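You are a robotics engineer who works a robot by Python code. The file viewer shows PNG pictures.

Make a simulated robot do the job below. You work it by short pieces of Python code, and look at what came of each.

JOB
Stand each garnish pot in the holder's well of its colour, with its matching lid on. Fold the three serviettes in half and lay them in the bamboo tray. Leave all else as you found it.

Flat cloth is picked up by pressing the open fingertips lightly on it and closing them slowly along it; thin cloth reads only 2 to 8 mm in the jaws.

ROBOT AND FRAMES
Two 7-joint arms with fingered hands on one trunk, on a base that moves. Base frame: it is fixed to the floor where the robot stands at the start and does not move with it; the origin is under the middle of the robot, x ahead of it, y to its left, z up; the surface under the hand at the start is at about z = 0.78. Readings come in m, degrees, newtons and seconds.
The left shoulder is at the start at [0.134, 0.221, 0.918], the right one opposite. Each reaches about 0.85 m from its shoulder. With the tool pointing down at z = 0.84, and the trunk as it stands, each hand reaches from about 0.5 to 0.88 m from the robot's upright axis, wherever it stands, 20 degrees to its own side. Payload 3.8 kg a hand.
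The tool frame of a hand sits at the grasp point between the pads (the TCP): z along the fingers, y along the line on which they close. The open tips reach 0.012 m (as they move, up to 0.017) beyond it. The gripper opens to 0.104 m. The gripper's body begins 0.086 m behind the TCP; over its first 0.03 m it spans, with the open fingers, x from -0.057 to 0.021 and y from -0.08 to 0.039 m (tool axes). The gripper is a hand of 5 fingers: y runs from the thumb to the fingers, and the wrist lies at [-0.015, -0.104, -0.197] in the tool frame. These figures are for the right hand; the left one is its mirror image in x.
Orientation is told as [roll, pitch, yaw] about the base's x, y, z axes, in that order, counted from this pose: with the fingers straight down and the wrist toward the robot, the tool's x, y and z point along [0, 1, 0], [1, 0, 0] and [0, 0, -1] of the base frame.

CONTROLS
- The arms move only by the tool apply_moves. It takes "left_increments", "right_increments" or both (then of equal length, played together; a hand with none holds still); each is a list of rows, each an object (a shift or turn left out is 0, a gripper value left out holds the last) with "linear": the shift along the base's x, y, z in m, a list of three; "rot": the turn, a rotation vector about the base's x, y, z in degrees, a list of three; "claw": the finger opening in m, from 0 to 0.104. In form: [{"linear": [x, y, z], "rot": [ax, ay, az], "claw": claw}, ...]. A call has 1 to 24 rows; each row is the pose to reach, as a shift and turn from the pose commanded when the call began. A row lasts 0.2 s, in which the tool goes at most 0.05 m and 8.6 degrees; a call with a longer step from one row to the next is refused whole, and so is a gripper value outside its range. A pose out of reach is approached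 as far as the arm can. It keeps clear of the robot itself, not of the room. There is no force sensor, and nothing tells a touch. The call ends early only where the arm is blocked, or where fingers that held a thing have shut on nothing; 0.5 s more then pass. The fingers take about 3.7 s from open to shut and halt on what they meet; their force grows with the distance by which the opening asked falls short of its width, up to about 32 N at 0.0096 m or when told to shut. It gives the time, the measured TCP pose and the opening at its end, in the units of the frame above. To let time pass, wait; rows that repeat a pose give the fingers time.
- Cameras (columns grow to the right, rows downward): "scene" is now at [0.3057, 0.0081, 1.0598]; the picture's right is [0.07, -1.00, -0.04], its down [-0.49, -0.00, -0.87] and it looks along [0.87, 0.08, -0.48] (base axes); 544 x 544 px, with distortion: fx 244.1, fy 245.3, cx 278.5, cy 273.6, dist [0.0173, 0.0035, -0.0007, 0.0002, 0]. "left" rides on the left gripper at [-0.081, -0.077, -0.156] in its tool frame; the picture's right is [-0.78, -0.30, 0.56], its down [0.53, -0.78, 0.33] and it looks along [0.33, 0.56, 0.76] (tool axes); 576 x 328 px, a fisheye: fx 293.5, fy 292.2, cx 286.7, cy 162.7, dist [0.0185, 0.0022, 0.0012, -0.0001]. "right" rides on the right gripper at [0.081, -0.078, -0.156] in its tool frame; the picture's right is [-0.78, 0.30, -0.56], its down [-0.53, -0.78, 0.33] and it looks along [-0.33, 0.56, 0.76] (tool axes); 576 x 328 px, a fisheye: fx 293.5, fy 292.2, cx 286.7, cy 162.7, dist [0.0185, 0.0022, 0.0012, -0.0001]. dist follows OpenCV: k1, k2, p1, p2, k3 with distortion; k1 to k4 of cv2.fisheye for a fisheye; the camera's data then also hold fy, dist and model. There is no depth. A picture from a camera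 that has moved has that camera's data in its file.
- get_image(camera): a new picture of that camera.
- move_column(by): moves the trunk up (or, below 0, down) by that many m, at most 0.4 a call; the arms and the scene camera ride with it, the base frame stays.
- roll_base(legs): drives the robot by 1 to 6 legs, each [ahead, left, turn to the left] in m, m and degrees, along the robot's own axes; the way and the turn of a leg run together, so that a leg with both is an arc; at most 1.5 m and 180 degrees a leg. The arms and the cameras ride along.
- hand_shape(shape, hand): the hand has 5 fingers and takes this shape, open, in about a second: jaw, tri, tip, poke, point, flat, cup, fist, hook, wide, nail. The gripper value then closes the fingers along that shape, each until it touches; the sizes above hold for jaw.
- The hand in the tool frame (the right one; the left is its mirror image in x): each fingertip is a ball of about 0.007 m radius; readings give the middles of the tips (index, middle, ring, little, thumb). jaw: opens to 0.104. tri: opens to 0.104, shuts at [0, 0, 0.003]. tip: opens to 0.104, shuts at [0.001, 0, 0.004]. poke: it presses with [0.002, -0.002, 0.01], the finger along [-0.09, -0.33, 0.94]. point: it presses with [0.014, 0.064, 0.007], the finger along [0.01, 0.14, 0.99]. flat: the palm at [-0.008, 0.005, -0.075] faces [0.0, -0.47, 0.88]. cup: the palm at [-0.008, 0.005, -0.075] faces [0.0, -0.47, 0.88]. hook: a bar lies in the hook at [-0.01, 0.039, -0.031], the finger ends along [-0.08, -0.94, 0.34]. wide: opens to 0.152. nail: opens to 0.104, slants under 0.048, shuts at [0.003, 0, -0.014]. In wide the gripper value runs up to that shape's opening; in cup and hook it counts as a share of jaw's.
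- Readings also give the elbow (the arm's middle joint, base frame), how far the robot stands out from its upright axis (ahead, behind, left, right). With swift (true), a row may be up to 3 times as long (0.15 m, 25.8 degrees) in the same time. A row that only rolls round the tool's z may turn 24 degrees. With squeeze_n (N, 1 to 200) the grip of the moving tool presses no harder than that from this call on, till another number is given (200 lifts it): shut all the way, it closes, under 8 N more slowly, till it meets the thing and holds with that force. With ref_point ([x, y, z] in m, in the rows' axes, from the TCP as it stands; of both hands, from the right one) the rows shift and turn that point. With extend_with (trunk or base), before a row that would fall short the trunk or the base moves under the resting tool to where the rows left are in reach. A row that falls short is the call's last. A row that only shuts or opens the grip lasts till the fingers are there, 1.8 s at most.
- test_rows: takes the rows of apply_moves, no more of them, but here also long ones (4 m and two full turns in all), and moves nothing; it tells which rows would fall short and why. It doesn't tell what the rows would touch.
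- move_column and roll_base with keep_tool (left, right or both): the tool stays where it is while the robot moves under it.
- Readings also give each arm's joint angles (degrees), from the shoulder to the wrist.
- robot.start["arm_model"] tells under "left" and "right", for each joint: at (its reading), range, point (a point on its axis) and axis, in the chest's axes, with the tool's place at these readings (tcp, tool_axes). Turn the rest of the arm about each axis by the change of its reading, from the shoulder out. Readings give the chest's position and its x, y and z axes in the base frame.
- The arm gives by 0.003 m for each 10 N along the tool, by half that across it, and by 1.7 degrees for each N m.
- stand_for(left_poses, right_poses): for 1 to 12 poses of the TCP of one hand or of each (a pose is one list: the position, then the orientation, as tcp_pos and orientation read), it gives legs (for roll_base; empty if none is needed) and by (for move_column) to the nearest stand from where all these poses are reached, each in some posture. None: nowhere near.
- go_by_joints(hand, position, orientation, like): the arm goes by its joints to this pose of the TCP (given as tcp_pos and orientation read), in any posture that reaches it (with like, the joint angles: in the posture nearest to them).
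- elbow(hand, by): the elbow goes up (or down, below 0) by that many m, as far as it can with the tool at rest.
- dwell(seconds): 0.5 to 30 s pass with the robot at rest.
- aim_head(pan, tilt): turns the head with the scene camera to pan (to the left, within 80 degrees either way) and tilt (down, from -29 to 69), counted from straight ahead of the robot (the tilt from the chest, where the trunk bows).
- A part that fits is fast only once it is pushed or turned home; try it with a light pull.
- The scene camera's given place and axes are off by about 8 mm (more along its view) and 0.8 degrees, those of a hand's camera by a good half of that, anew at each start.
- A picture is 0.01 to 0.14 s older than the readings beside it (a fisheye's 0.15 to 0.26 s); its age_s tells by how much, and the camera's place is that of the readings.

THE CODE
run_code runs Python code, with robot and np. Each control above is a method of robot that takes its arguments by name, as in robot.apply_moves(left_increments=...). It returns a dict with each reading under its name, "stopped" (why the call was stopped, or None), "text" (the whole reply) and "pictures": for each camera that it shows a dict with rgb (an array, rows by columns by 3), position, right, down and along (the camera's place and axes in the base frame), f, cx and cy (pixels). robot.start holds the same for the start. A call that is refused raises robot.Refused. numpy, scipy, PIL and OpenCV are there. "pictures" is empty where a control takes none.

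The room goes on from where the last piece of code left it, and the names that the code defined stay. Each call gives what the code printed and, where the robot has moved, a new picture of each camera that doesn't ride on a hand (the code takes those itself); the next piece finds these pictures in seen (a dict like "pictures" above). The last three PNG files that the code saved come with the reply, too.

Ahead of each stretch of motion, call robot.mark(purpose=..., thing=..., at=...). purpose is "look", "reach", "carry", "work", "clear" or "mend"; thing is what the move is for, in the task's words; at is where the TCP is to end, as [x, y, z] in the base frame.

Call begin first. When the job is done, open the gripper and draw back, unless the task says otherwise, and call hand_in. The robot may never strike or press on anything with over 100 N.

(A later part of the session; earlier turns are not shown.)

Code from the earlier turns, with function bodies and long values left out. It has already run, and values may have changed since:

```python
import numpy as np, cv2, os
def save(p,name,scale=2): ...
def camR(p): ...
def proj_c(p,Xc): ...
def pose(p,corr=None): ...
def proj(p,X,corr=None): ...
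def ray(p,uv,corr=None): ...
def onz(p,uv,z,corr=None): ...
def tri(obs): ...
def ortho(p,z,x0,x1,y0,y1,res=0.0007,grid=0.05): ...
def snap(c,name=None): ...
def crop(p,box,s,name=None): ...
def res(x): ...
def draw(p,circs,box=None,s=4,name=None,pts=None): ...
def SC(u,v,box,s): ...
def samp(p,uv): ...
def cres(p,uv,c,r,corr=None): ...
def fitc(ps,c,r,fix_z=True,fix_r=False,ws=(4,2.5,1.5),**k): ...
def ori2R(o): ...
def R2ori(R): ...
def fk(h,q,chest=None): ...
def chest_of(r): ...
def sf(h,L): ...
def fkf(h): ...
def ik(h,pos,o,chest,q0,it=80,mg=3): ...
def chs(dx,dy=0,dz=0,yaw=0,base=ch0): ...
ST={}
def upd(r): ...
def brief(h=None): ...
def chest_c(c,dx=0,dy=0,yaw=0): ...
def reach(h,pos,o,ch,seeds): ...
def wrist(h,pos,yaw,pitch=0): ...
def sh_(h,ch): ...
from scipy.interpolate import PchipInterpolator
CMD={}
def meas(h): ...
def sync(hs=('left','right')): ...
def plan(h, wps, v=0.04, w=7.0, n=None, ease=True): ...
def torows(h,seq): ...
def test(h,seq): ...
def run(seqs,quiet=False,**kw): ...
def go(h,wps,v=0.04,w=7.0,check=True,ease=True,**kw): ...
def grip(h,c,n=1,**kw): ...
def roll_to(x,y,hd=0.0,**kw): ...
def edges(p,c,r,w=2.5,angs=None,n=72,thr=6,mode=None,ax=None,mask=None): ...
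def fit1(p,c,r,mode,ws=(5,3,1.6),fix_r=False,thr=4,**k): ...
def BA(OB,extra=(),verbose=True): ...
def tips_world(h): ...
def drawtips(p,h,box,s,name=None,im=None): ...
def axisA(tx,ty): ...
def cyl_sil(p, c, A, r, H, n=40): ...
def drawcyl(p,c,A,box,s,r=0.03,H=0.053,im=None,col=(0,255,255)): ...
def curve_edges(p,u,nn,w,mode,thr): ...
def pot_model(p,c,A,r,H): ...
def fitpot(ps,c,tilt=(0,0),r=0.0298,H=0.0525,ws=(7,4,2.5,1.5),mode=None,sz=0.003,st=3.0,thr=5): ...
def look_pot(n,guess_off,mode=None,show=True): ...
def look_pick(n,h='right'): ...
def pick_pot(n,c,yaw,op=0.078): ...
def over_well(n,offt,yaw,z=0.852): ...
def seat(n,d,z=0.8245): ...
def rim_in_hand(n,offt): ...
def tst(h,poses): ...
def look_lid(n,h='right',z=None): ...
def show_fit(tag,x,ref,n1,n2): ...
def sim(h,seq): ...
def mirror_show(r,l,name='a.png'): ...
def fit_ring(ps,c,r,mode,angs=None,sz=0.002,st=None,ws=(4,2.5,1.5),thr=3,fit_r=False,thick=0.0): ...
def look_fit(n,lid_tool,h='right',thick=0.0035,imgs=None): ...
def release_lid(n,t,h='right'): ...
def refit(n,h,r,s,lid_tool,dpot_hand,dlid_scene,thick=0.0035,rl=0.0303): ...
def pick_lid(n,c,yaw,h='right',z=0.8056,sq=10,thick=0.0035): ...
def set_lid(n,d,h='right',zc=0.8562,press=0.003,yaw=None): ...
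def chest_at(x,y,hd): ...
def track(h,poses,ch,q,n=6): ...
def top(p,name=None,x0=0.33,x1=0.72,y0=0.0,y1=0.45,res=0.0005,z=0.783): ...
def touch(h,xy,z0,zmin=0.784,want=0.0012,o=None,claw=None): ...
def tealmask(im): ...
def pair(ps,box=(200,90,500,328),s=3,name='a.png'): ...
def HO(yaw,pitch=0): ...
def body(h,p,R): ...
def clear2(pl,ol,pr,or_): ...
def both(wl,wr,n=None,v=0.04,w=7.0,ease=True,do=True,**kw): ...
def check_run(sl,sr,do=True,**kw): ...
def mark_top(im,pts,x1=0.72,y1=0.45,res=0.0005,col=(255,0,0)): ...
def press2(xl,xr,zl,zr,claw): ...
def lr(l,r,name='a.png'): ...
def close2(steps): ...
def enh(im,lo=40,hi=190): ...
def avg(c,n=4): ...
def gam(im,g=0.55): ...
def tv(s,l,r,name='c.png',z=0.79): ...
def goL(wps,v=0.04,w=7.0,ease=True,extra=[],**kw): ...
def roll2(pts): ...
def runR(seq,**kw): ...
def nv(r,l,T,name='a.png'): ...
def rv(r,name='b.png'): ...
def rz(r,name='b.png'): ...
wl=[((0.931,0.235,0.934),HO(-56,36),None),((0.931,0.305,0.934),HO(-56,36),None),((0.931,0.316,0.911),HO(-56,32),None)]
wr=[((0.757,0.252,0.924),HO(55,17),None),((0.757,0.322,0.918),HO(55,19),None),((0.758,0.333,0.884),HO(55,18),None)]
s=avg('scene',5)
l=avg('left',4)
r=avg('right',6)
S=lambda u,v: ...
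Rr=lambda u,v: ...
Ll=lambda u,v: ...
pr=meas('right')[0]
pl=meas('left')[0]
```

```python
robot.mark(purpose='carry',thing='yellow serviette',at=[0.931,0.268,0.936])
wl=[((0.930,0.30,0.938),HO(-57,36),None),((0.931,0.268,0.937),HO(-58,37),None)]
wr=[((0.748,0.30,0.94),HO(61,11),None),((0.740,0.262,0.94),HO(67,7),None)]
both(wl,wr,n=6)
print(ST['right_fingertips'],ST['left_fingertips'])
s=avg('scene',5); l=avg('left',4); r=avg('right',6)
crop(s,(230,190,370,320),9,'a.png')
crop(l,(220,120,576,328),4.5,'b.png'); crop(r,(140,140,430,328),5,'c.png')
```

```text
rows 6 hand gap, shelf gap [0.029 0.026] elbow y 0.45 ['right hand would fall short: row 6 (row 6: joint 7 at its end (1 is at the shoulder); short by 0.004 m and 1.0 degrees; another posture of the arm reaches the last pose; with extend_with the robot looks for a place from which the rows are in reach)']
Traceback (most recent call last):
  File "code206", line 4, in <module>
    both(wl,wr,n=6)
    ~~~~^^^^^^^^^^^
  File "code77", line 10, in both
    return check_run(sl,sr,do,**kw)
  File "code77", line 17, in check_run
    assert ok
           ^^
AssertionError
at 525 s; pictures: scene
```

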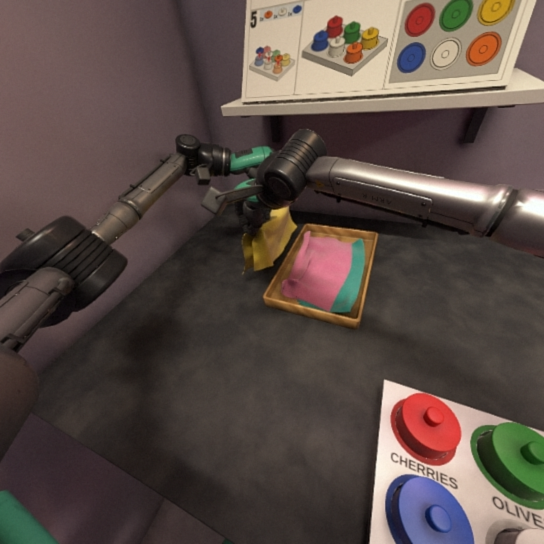

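```python
robot.mark(purpose='carry',thing='yellow serviette',at=[0.931,0.268,0.937])
wl=[((0.930,0.30,0.938),HO(-57,36),None),((0.931,0.268,0.937),HO(-58,37),None)]
wr=[((0.748,0.30,0.94),HO(59,11),None),((0.740,0.262,0.94),HO(62,8),None)]
both(wl,wr,n=6)
print(ST['right_fingertips'],ST['left_fingertips'])
s=avg('scene',5); l=avg('left',4); r=avg('right',6)
crop(s,(230,190,370,320),9,'a.png')
crop(l,(220,120,576,328),4.5,'b.png'); crop(r,(140,140,430,328),5,'c.png')
```

```text
rows 6 hand gap, shelf gap [0.029 0.026] elbow y 0.45 ['every row is in reach']
left [0.9292, 0.2671, 0.9374] [0.1, -37.2, -58.0] w 0.0039 err mm [-1.8 -0.9  0.4] q [82.1, 42.5, -51.1, 52.5, 128.9, -59.4, -70.2] elb [0.506, 0.4371, 0.9981] trunk -0.153 t 526.6
right [0.7405, 0.262, 0.9411] [0.1, -8.1, 62.2] w 0.0091 err mm [0.5 0.  1.1] q [109.2, 2.0, -87.2, 75.8, -95.9, 50.2, -165.1] elb [0.573, -0.167, 1.095] trunk -0.153 t 526.6
[[0.0054, 0.0104, 0.0031], [-0.0111, 0.0121, 0.0025], [-0.0288, 0.0093, 0.0004], [-0.0427, 0.0107, -0.0121], [-0.0011, -0.001, -0.0008]] [[-0.0063, 0.0095, 0.0036], [0.0112, 0.0078, 0.0031], [0.0272, 0.004, -0.0001], [0.0415, 0.0058, -0.0122], [0.0003, -0.0022, 0.0]]
at 527 s; pictures: scene, a.png, b.png, c.png
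```

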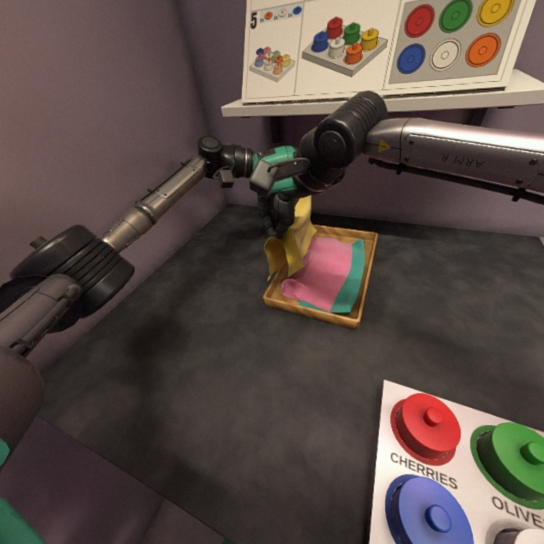

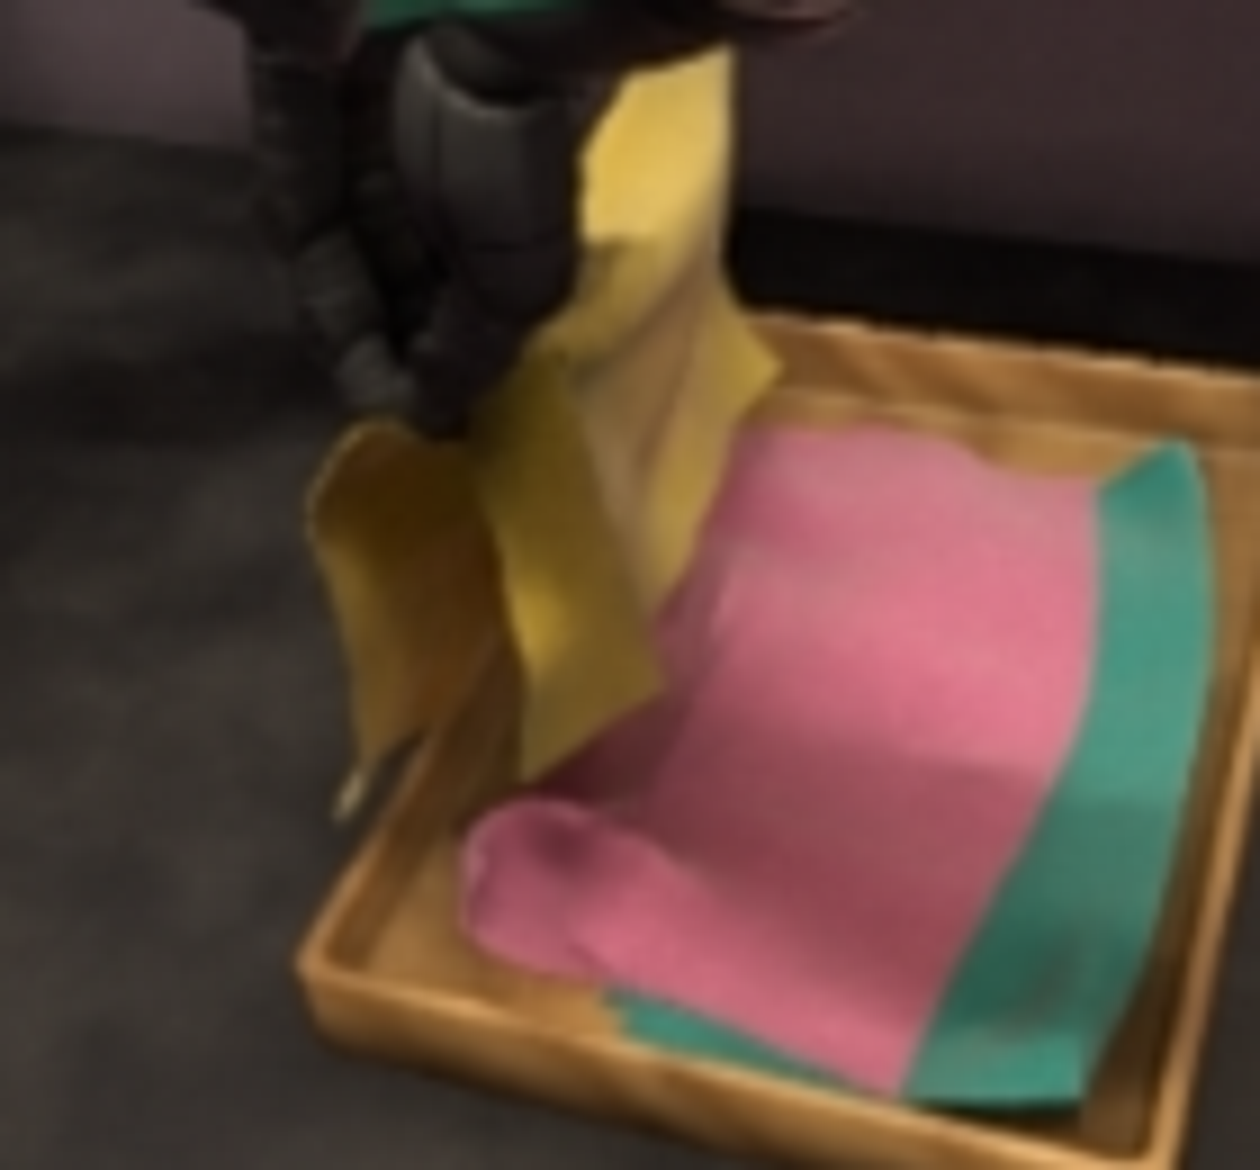

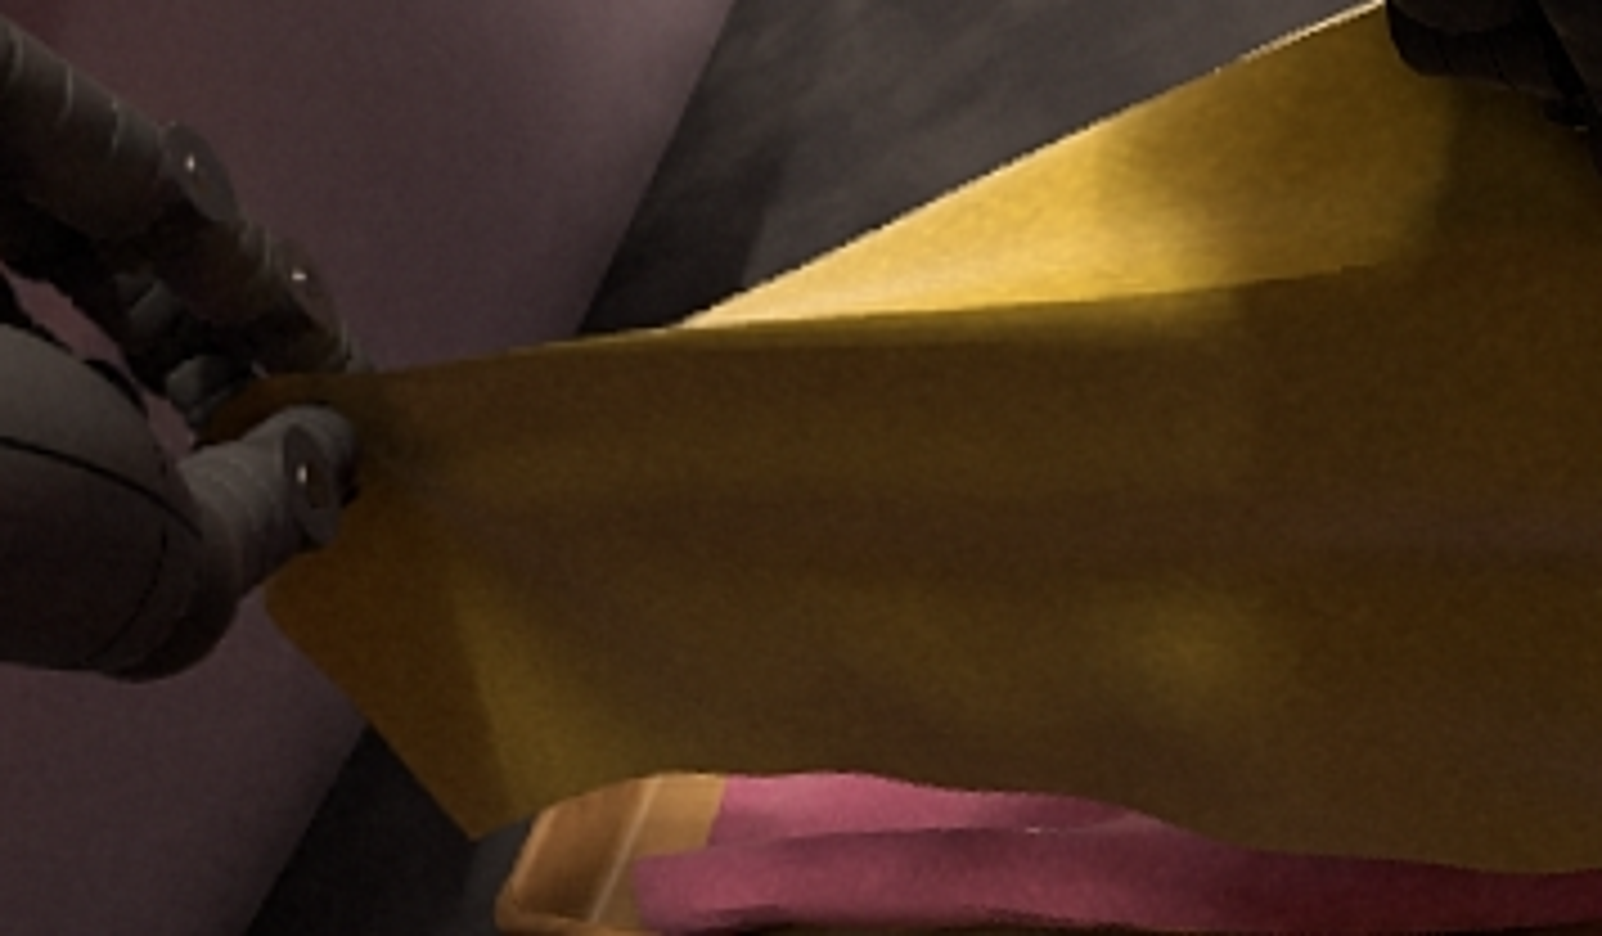

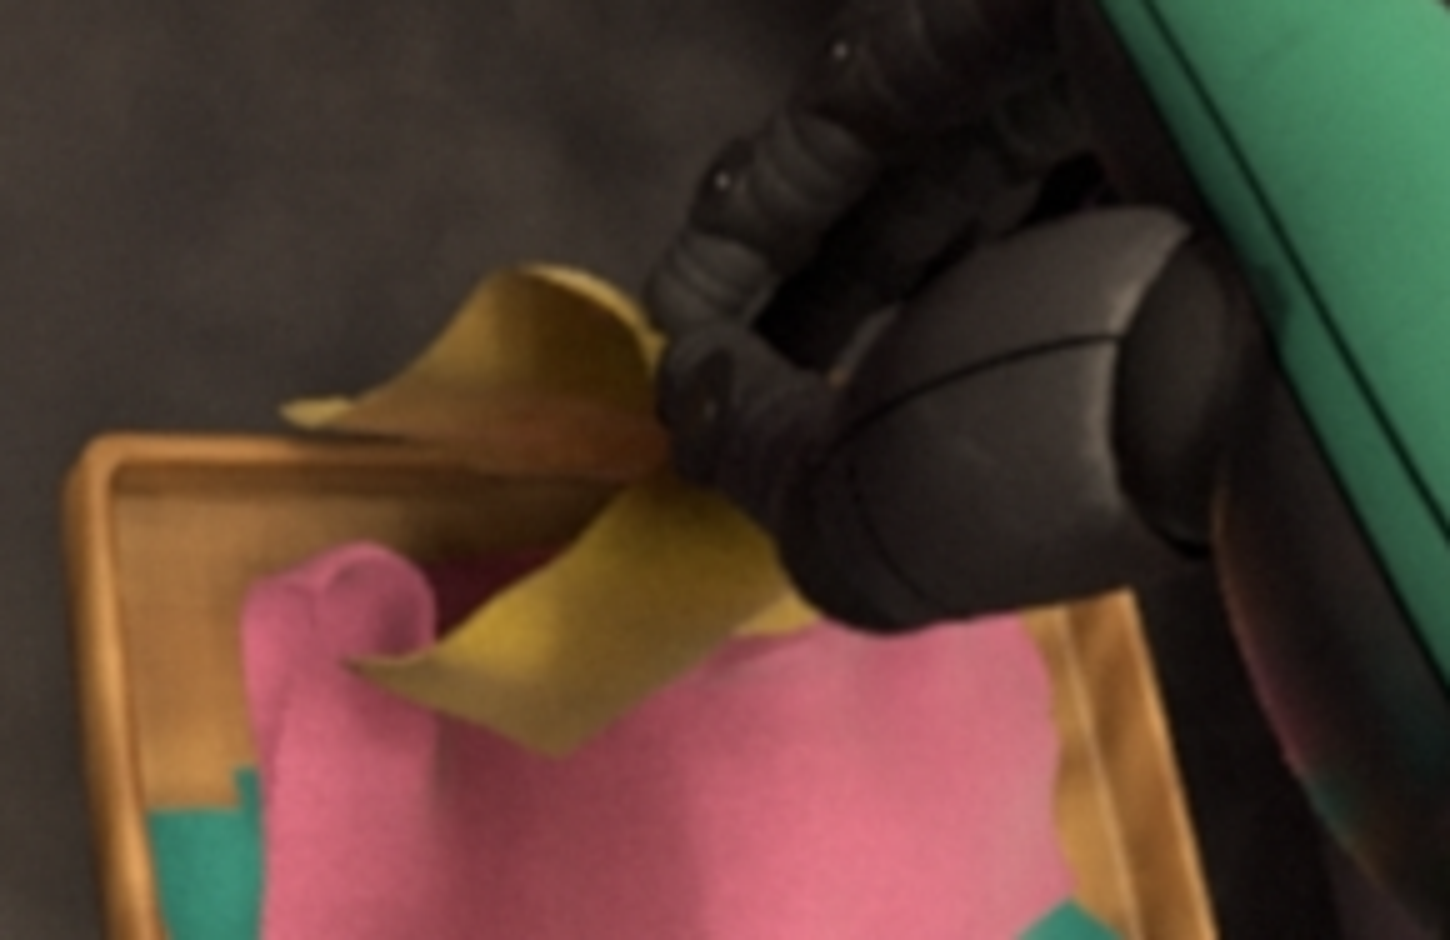

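```python
S=lambda u,v:np.array([230+u/9,190+v/9])
pr=meas('right')[0]; pl=meas('left')[0]
for n,a,b in(('NL',S(338,818),Rr(280,410)),('NR',S(525,785),Rr(340,662)),('M',S(665,688),Rr(560,758)),('NLtop',S(312,490),Rr(505,275)),('pink bump',S(530,800),Rr(430,585)),('pink corner',S(1098,485),Rr(1068,902)),('tray NL',S(300,965),Rr(85,450))):
    X=tri([(s,a),(r,b)]); print(n,X,np.round(X[0]-pr,3),round(np.linalg.norm(X[0]-pr),3))
for z in(0.81,0.82,0.83,0.84,0.85,0.86):
    print(z,'FR',(onz(s,S(782,368),z)-pl).round(3),'mid',onz(s,S(690,560),z).round(3),'FL',(onz(l,Ll(475,840),z)-pl).round(3),'Ledge',onz(l,Ll(850,772),z).round(3),onz(l,Ll(1500,872),z).round(3))
```

```text
NL (array([0.7237, 0.2907, 0.8217]), [[0.1, -0.0], [-0.1, -0.1]]) [-0.017  0.029 -0.119] 0.124
NR (array([0.7178, 0.237 , 0.8541]), [[0.0, -0.0], [-0.1, -0.1]]) [-0.023 -0.025 -0.087] 0.093
M (array([0.7558, 0.2175, 0.856 ]), [[0.2, -0.1], [-0.3, -0.3]]) [ 0.015 -0.044 -0.085] 0.097
NLtop (array([0.7159, 0.2783, 0.9268]), [[-0.1, 0.0], [0.1, 0.3]]) [-0.025  0.016 -0.014] 0.033
pink bump (array([0.763 , 0.2586, 0.8009]), [[-0.2, 0.0], [0.2, 0.3]]) [ 0.022 -0.003 -0.14 ] 0.142
pink corner (array([0.9493, 0.1536, 0.7903]), [[0.2, -0.3], [-0.6, -0.1]]) [ 0.209 -0.108 -0.151] 0.279
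tray NL (array([0.6867, 0.2839, 0.8106]), [[0.2, -0.0], [-0.2, -0.4]]) [-0.054  0.022 -0.13 ] 0.143
0.81 FR [ 0.025 -0.015 -0.127] mid [0.857 0.248 0.81 ] FL [ 0.068  0.003 -0.127] Ledge [0.91  0.244 0.81 ] [0.79  0.264 0.81 ]
0.82 FR [ 0.01  -0.02  -0.117] mid [0.845 0.243 0.82 ] FL [ 0.057  0.007 -0.117] Ledge [0.904 0.25  0.82 ] [0.789 0.268 0.82 ]
0.83 FR [-0.005 -0.024 -0.107] mid [0.833 0.239 0.83 ] FL [ 0.047  0.011 -0.107] Ledge [0.897 0.255 0.83 ] [0.788 0.273 0.83 ]
0.84 FR [-0.019 -0.029 -0.097] mid [0.821 0.235 0.84 ] FL [ 0.036  0.015 -0.097] Ledge [0.891 0.261 0.84 ] [0.788 0.277 0.84 ]
0.85 FR [-0.034 -0.033 -0.087] mid [0.809 0.23  0.85 ] FL [ 0.025  0.019 -0.087] Ledge [0.884 0.266 0.85 ] [0.787 0.282 0.85 ]
0.86 FR [-0.048 -0.038 -0.077] mid [0.797 0.226 0.86 ] FL [ 0.015  0.024 -0.077] Ledge [0.878 0.271 0.86 ] [0.787 0.286 0.86 ]
at 527 s; pictures: none, as the robot has not moved
```

```python
robot.mark(purpose='carry',thing='yellow serviette',at=[0.93,0.265,0.917])
wl=[((0.930,0.255,0.935),HO(-58,36),None),((0.930,0.255,0.932),HO(-58,36),None),((0.930,0.266,0.925),HO(-58,35),None),((0.930,0.266,0.916),HO(-58,33),None)]
wr=[((0.744,0.236,0.930),HO(61,8),None),((0.745,0.230,0.912),HO(61,8),None),((0.745,0.262,0.897),HO(61,8),None),((0.745,0.276,0.885),HO(61,8),None)]
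def seq2(wl,wr,k):
    # k rows per waypoint, both hands in step
    out=[]
    for h,w in(('left',wl),('right',wr)):
        p0,Rc=CMD[h]; Y=np.array([np.r_[p0,R2ori(Rc)]]+[np.r_[a[0],a[1]] for a in w]); t=np.r_[0,np.cumsum(k)]
        f=PchipInterpolator(t,Y); out.append([(y[:3],ori2R(y[3:]),None) for y in f(np.arange(1,t[-1]+1))])
    print([round(float(np.linalg.norm(a[0]-b[0])),3) for a,b in zip(*out)])
    return out
sl,sr=seq2(wl,wr,[3,2,3,2])
check_run(sl,sr)
s=avg('scene',5); l=avg('left',4); r=avg('right',6)
crop(s,(230,190,370,320),9,'a.png')
crop(l,(220,120,576,328),4.5,'b.png'); crop(r,(140,140,430,328),5,'c.png')
```

```text
[0.189, 0.188, 0.187, 0.187, 0.188, 0.188, 0.187, 0.187, 0.187, 0.188]
rows 10 hand gap, shelf gap [0.026 0.025] elbow y 0.448 ['every row is in reach']
left [0.9294, 0.2662, 0.9158] [0.0, -33.0, -58.0] w 0.0039 err mm [-0.6  0.2 -0.2] q [82.5, 41.5, -52.7, 51.5, 125.4, -60.0, -68.9] elb [0.5099, 0.4332, 0.998] trunk -0.153 t 529.3
right [0.7453, 0.2761, 0.8859] [-0.1, -8.0, 61.1] w 0.0091 err mm [0.3 0.1 0.9] q [104.7, -0.9, -91.0, 73.0, -101.1, 45.6, -162.5] elb [0.5732, -0.1521, 1.0709] trunk -0.153 t 529.3
at 530 s; pictures: scene, a.png, b.png, c.png
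```

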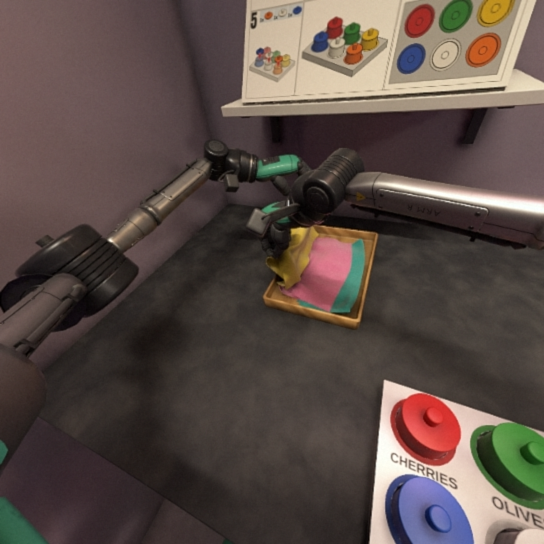

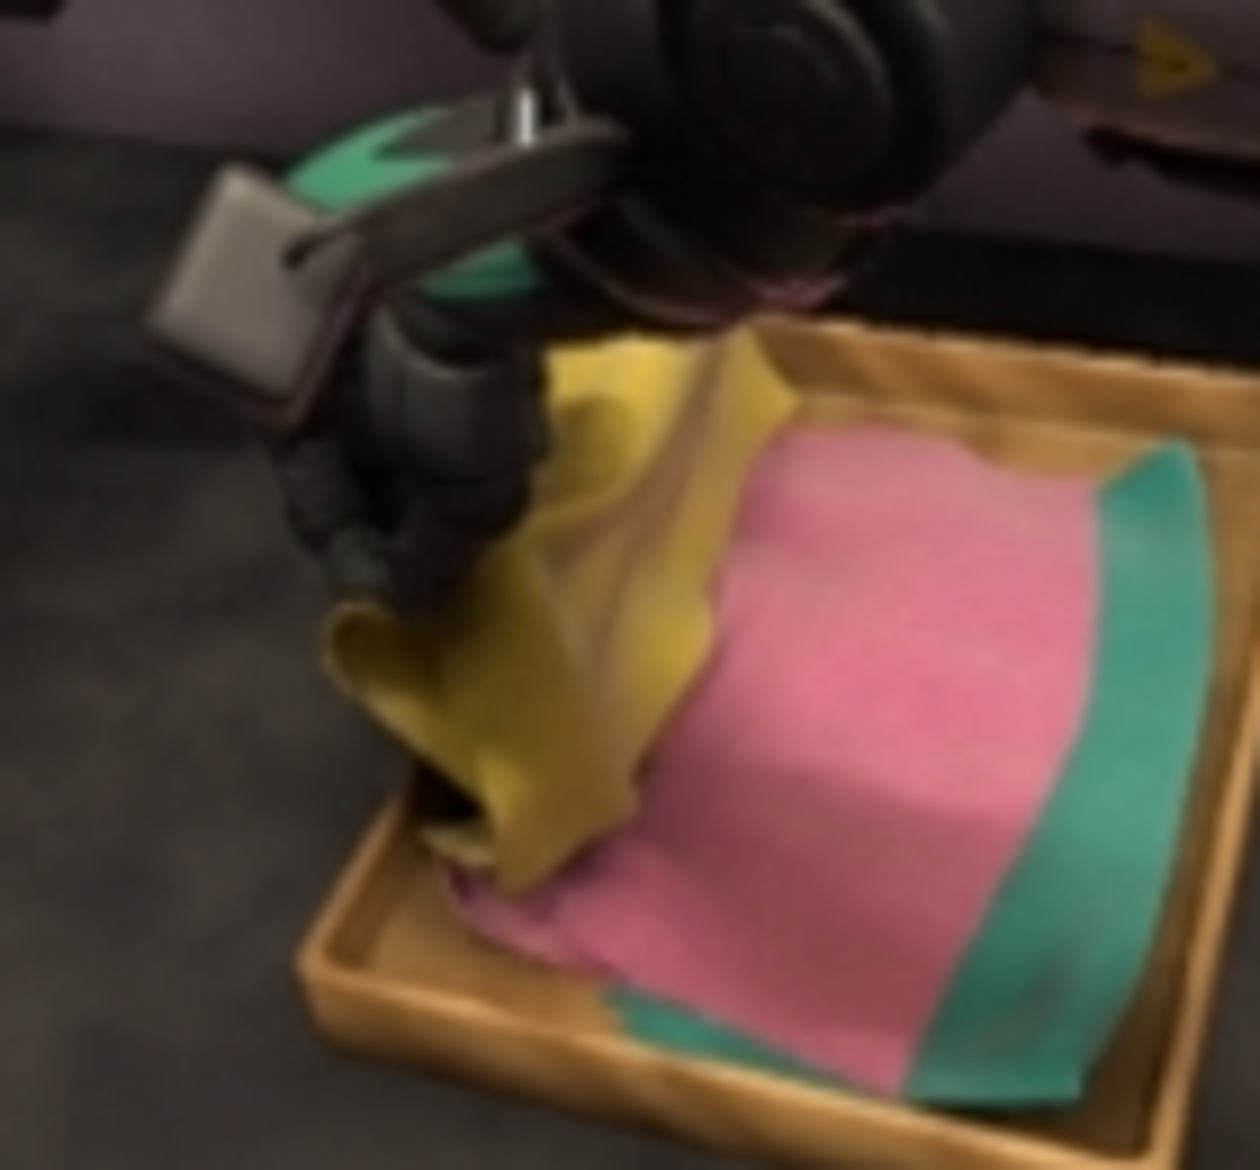

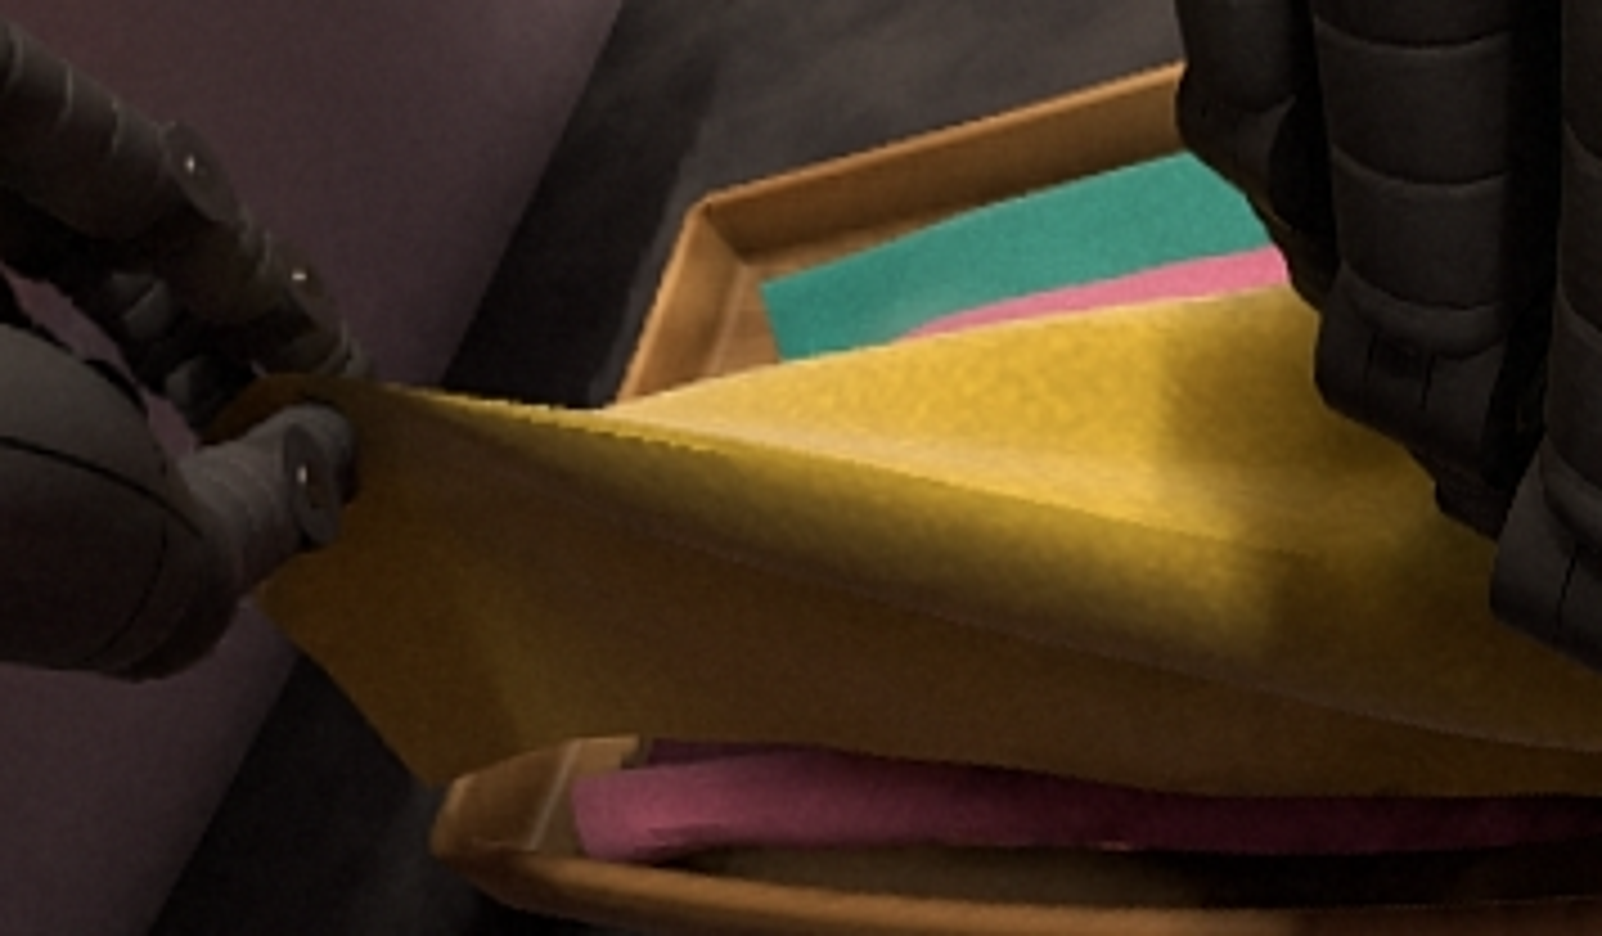

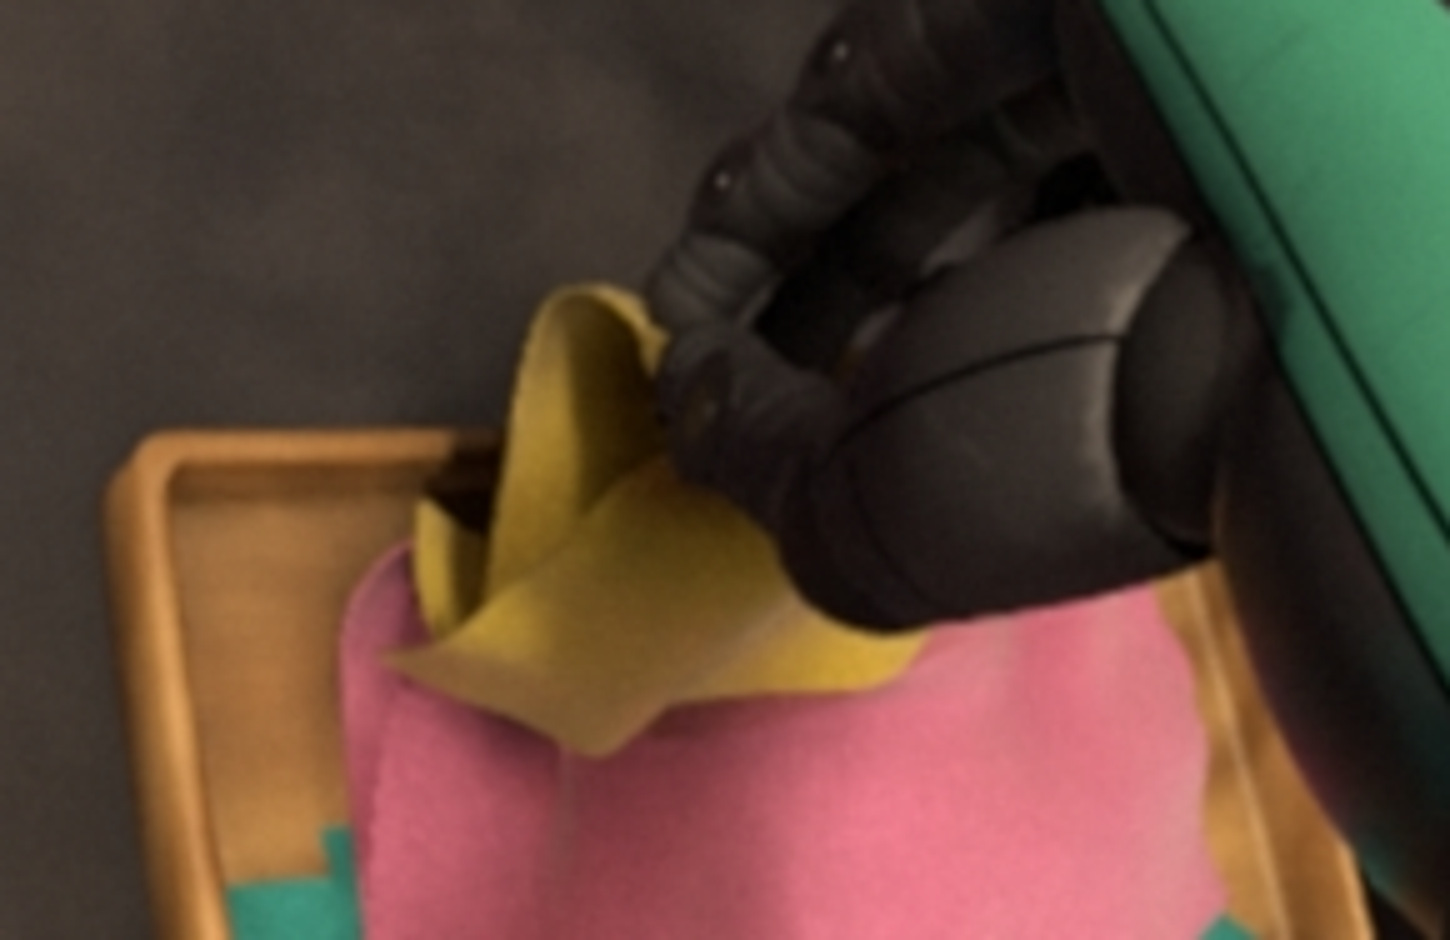

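```python
for n,a,b in(('NL',S(420,832),Rr(422,497)),('NR',S(510,895),Rr(383,658)),('M',S(636,812),Rr(602,758)),('mid',S(712,635),Rr(905,675))):
    X=tri([(s,a),(r,b)]); print(n,X)
for z in(0.785,0.79,0.80,0.81,0.82):
    print(z,'FR',(onz(s,S(800,400),z)).round(3),'mid',onz(s,S(712,635),z).round(3),onz(s,S(735,510),z).round(3))
print([onz(l,Ll(440,795),z).round(3) for z in(0.83,0.835,0.84)],onz(l,Ll(640,760),0.79))
```

```text
NL (array([0.7379, 0.2773, 0.8074]), [[-0.1, 0.0], [0.3, 0.3]])
NR (array([0.7295, 0.2504, 0.8021]), [[-0.3, 0.1], [0.7, 0.6]])
M (array([0.7666, 0.23  , 0.8031]), [[0.3, -0.3], [-1.0, -0.5]])
mid (array([0.8461, 0.2365, 0.7974]), [[0.6, -1.0], [-2.6, -0.2]])
0.785 FR [0.974 0.252 0.785] mid [0.856 0.241 0.785] [0.913 0.254 0.785]
0.79 FR [0.967 0.25  0.79 ] mid [0.85 0.24 0.79] [0.907 0.252 0.79 ]
0.8 FR [0.953 0.246 0.8  ] mid [0.839 0.236 0.8  ] [0.894 0.247 0.8  ]
0.81 FR [0.939 0.242 0.81 ] mid [0.828 0.232 0.81 ] [0.882 0.243 0.81 ]
0.82 FR [0.925 0.237 0.82 ] mid [0.817 0.228 0.82 ] [0.869 0.239 0.82 ]
[array([0.963, 0.283, 0.83 ]), array([0.958, 0.285, 0.835]), array([0.953, 0.287, 0.84 ])] [0.9537 0.2527 0.79  ]
at 530 s; pictures: none, as the robot has not moved
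```

```python
robot.mark(purpose='carry',thing='yellow serviette',at=[0.93,0.283,0.916])
wl=[((0.930,0.275,0.922),HO(-58,34),None),((0.930,0.284,0.921),HO(-58,34),None),((0.930,0.284,0.915),HO(-58,33),None)]
wr=[((0.746,0.292,0.889),HO(60,8),None),((0.747,0.307,0.888),HO(60,8),None),((0.747,0.307,0.882),HO(60,8),None)]
sl,sr=seq2(wl,wr,[2,2,1])
check_run(sl,sr)
s=avg('scene',5); l=avg('left',4); r=avg('right',6)
crop(s,(230,190,370,320),9,'a.png')
crop(l,(220,120,576,328),4.5,'b.png'); crop(r,(140,140,430,328),5,'c.png')
```

```text
[0.188, 0.188, 0.187, 0.187, 0.187]
rows 5 hand gap, shelf gap [0.015 0.028] elbow y 0.445 ['every row is in reach']
left [0.9292, 0.2842, 0.9154] [0.0, -33.3, -58.0] w 0.0039 err mm [-0.8  0.2  0.4] q [82.7, 41.4, -51.4, 48.3, 125.8, -62.7, -71.1] elb [0.5097, 0.4329, 0.9991] trunk -0.153 t 531.4
right [0.7471, 0.3071, 0.8833] [0.0, -8.1, 60.3] w 0.0091 err mm [0.1 0.1 1.3] q [104.4, -7.6, -91.1, 65.1, -101.0, 45.4, -162.9] elb [0.5671, -0.1179, 1.0691] trunk -0.153 t 531.4
at 531 s; pictures: scene, a.png, b.png, c.png
```

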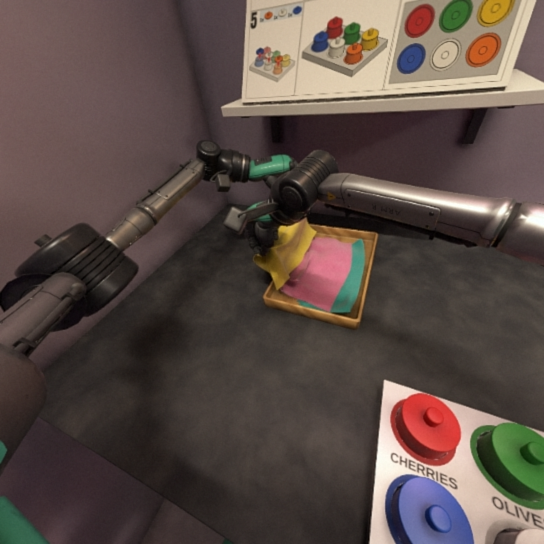

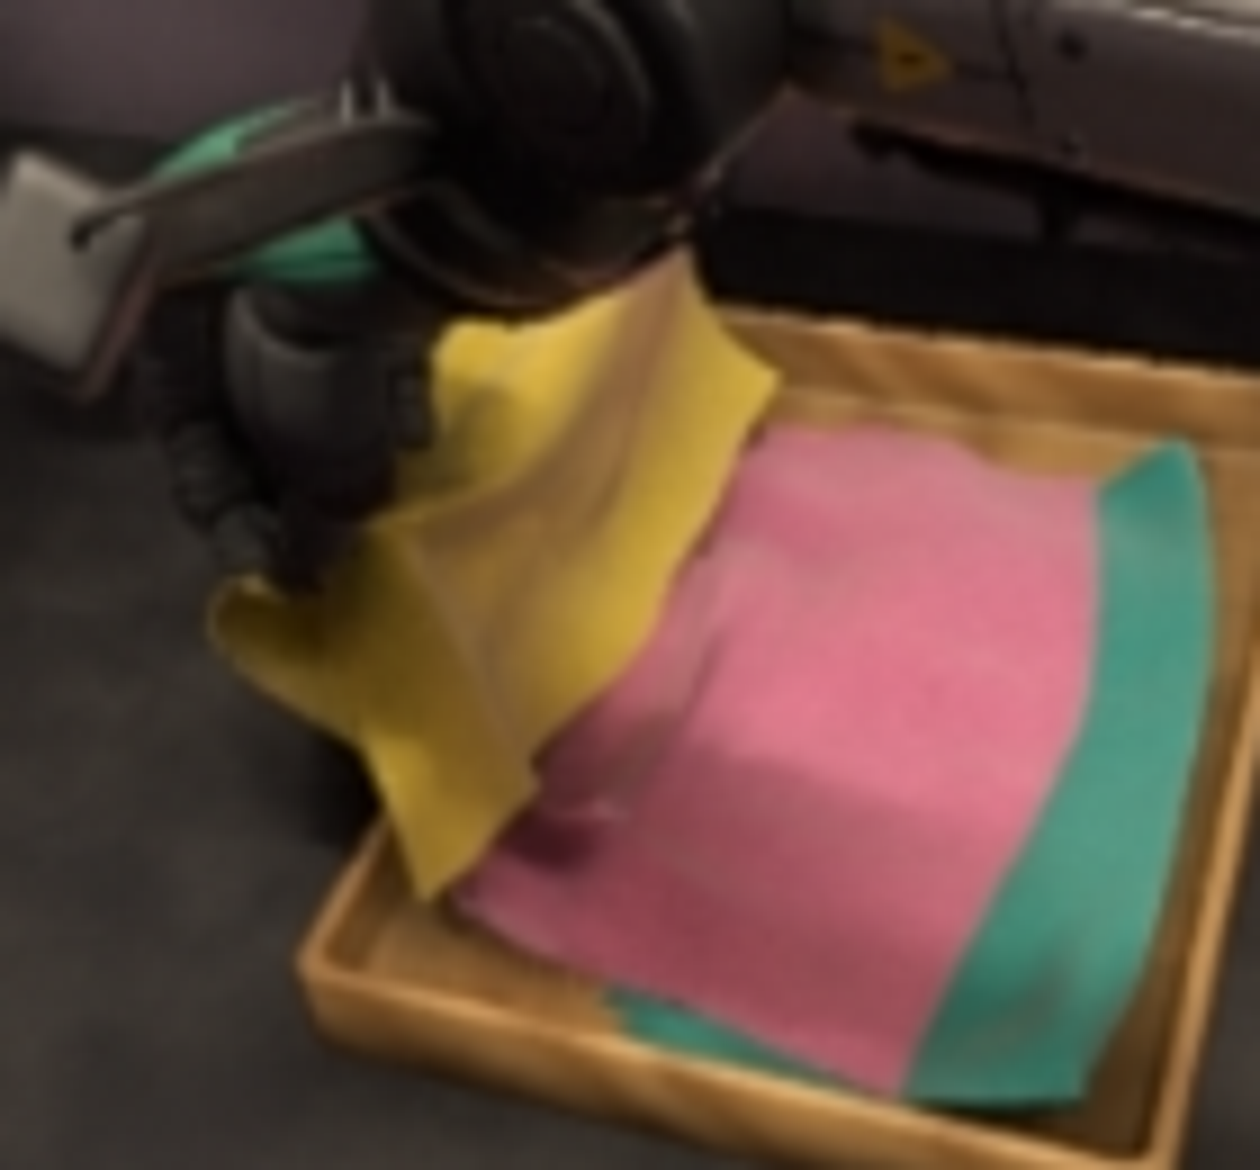

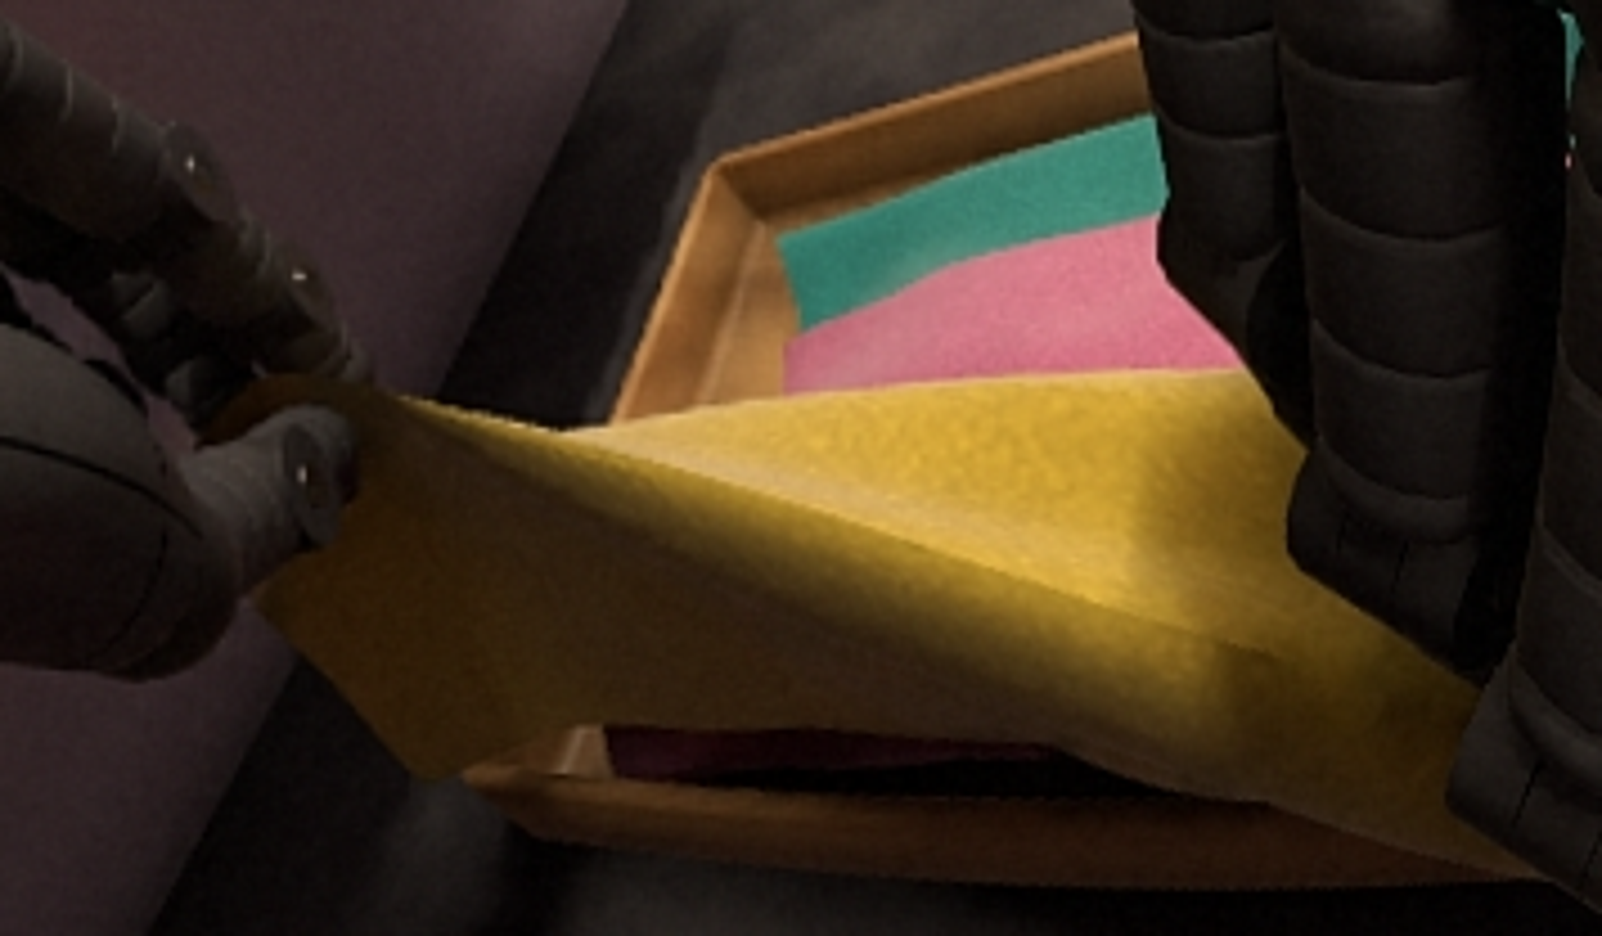

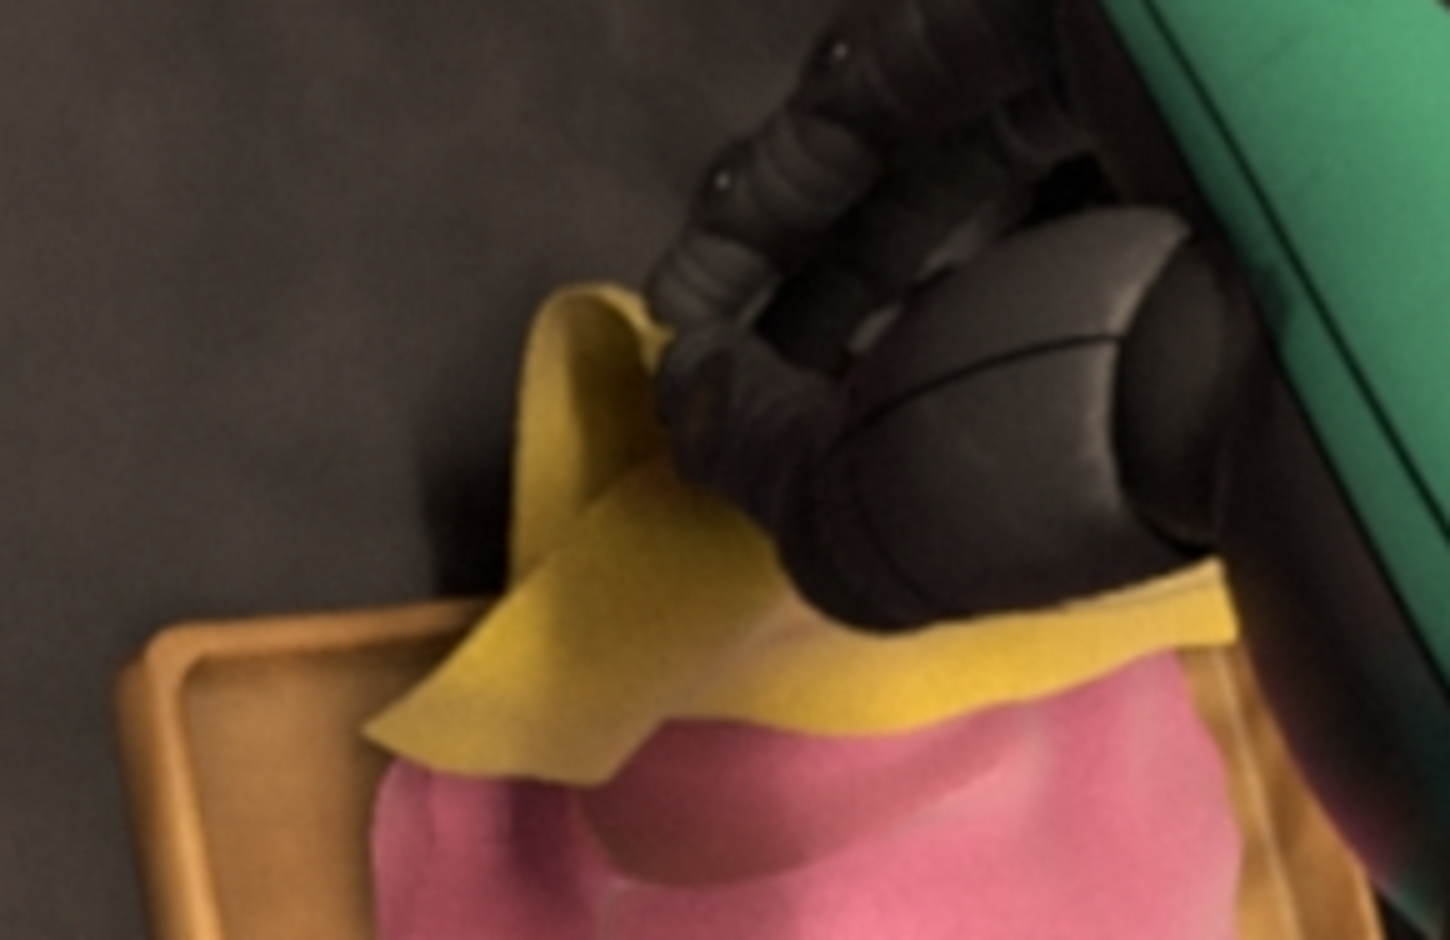

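```python
for n,a,b in(('NR',S(425,900),Rr(362,735)),('M',S(537,790),Rr(605,782)),('M2',S(535,755),Rr(665,718)),('FR',S(780,375),Rr(1238,640))):
    X=tri([(s,a),(r,b)]); print(n,X)
for z in(0.79,0.80,0.81,0.82):
    print(z,onz(s,S(640,655),z).round(3),onz(s,S(700,540),z).round(3),'|',onz(r,Rr(880,735),z).round(3),onz(r,Rr(1100,678),z).round(3))
```

```text
NR (array([0.7242, 0.2702, 0.7996]), [[0.1, -0.1], [-0.4, -0.2]])
M (array([0.7653, 0.2566, 0.8039]), [[0.3, -0.3], [-1.0, -0.3]])
M2 (array([0.7869, 0.2664, 0.7941]), [[0.3, -0.3], [-1.1, -0.3]])
FR (array([0.9575, 0.2537, 0.8067]), [[0.1, -0.6], [-1.1, 0.4]])
0.79 [0.836 0.256 0.79 ] [0.89  0.257 0.79 ] | [0.844 0.254 0.79 ] [0.921 0.254 0.79 ]
0.8 [0.825 0.252 0.8  ] [0.878 0.253 0.8  ] | [0.835 0.254 0.8  ] [0.909 0.254 0.8  ]
0.81 [0.815 0.247 0.81 ] [0.866 0.248 0.81 ] | [0.826 0.254 0.81 ] [0.896 0.254 0.81 ]
0.82 [0.804 0.243 0.82 ] [0.854 0.244 0.82 ] | [0.817 0.255 0.82 ] [0.884 0.255 0.82 ]
at 531 s; pictures: none, as the robot has not moved
```

```python
robot.mark(purpose='work',thing='yellow serviette',at=[0.93,0.202,0.913])
wl=[((0.930,0.245,0.917),HO(-58,33),None),((0.930,0.202,0.912),HO(-57,31),None)]
wr=[((0.746,0.262,0.883),HO(60,8),None),((0.745,0.217,0.875),HO(60,8),None)]
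sl,sr=seq2(wl,wr,[4,4])
check_run(sl,sr)
s=avg('scene',5); l=avg('left',4); r=avg('right',6)
crop(s,(240,190,380,320),9,'a.png')
crop(l,(220,120,576,328),4.5,'b.png'); crop(r,(140,110,430,328),5,'c.png')
```

```text
[0.187, 0.188, 0.188, 0.188, 0.188, 0.188, 0.189, 0.189]
rows 8 hand gap, shelf gap [0.017 0.028] elbow y 0.444 ['every row is in reach']
left [0.9289, 0.2016, 0.9124] [0.1, -31.3, -57.1] w 0.0039 err mm [-1.1 -0.4  0.4] q [82.7, 40.2, -57.3, 60.7, 120.5, -50.9, -59.4] elb [0.5141, 0.4261, 0.995] trunk -0.153 t 533.7
right [0.7443, 0.217, 0.8754] [0.0, -8.1, 60.2] w 0.0072 err mm [-0.7 -0.   0.4] q [104.3, 10.8, -92.1, 85.3, -103.2, 44.6, -160.2] elb [0.5729, -0.2122, 1.067] trunk -0.153 t 533.7
at 534 s; pictures: scene, a.png, b.png, c.png
```

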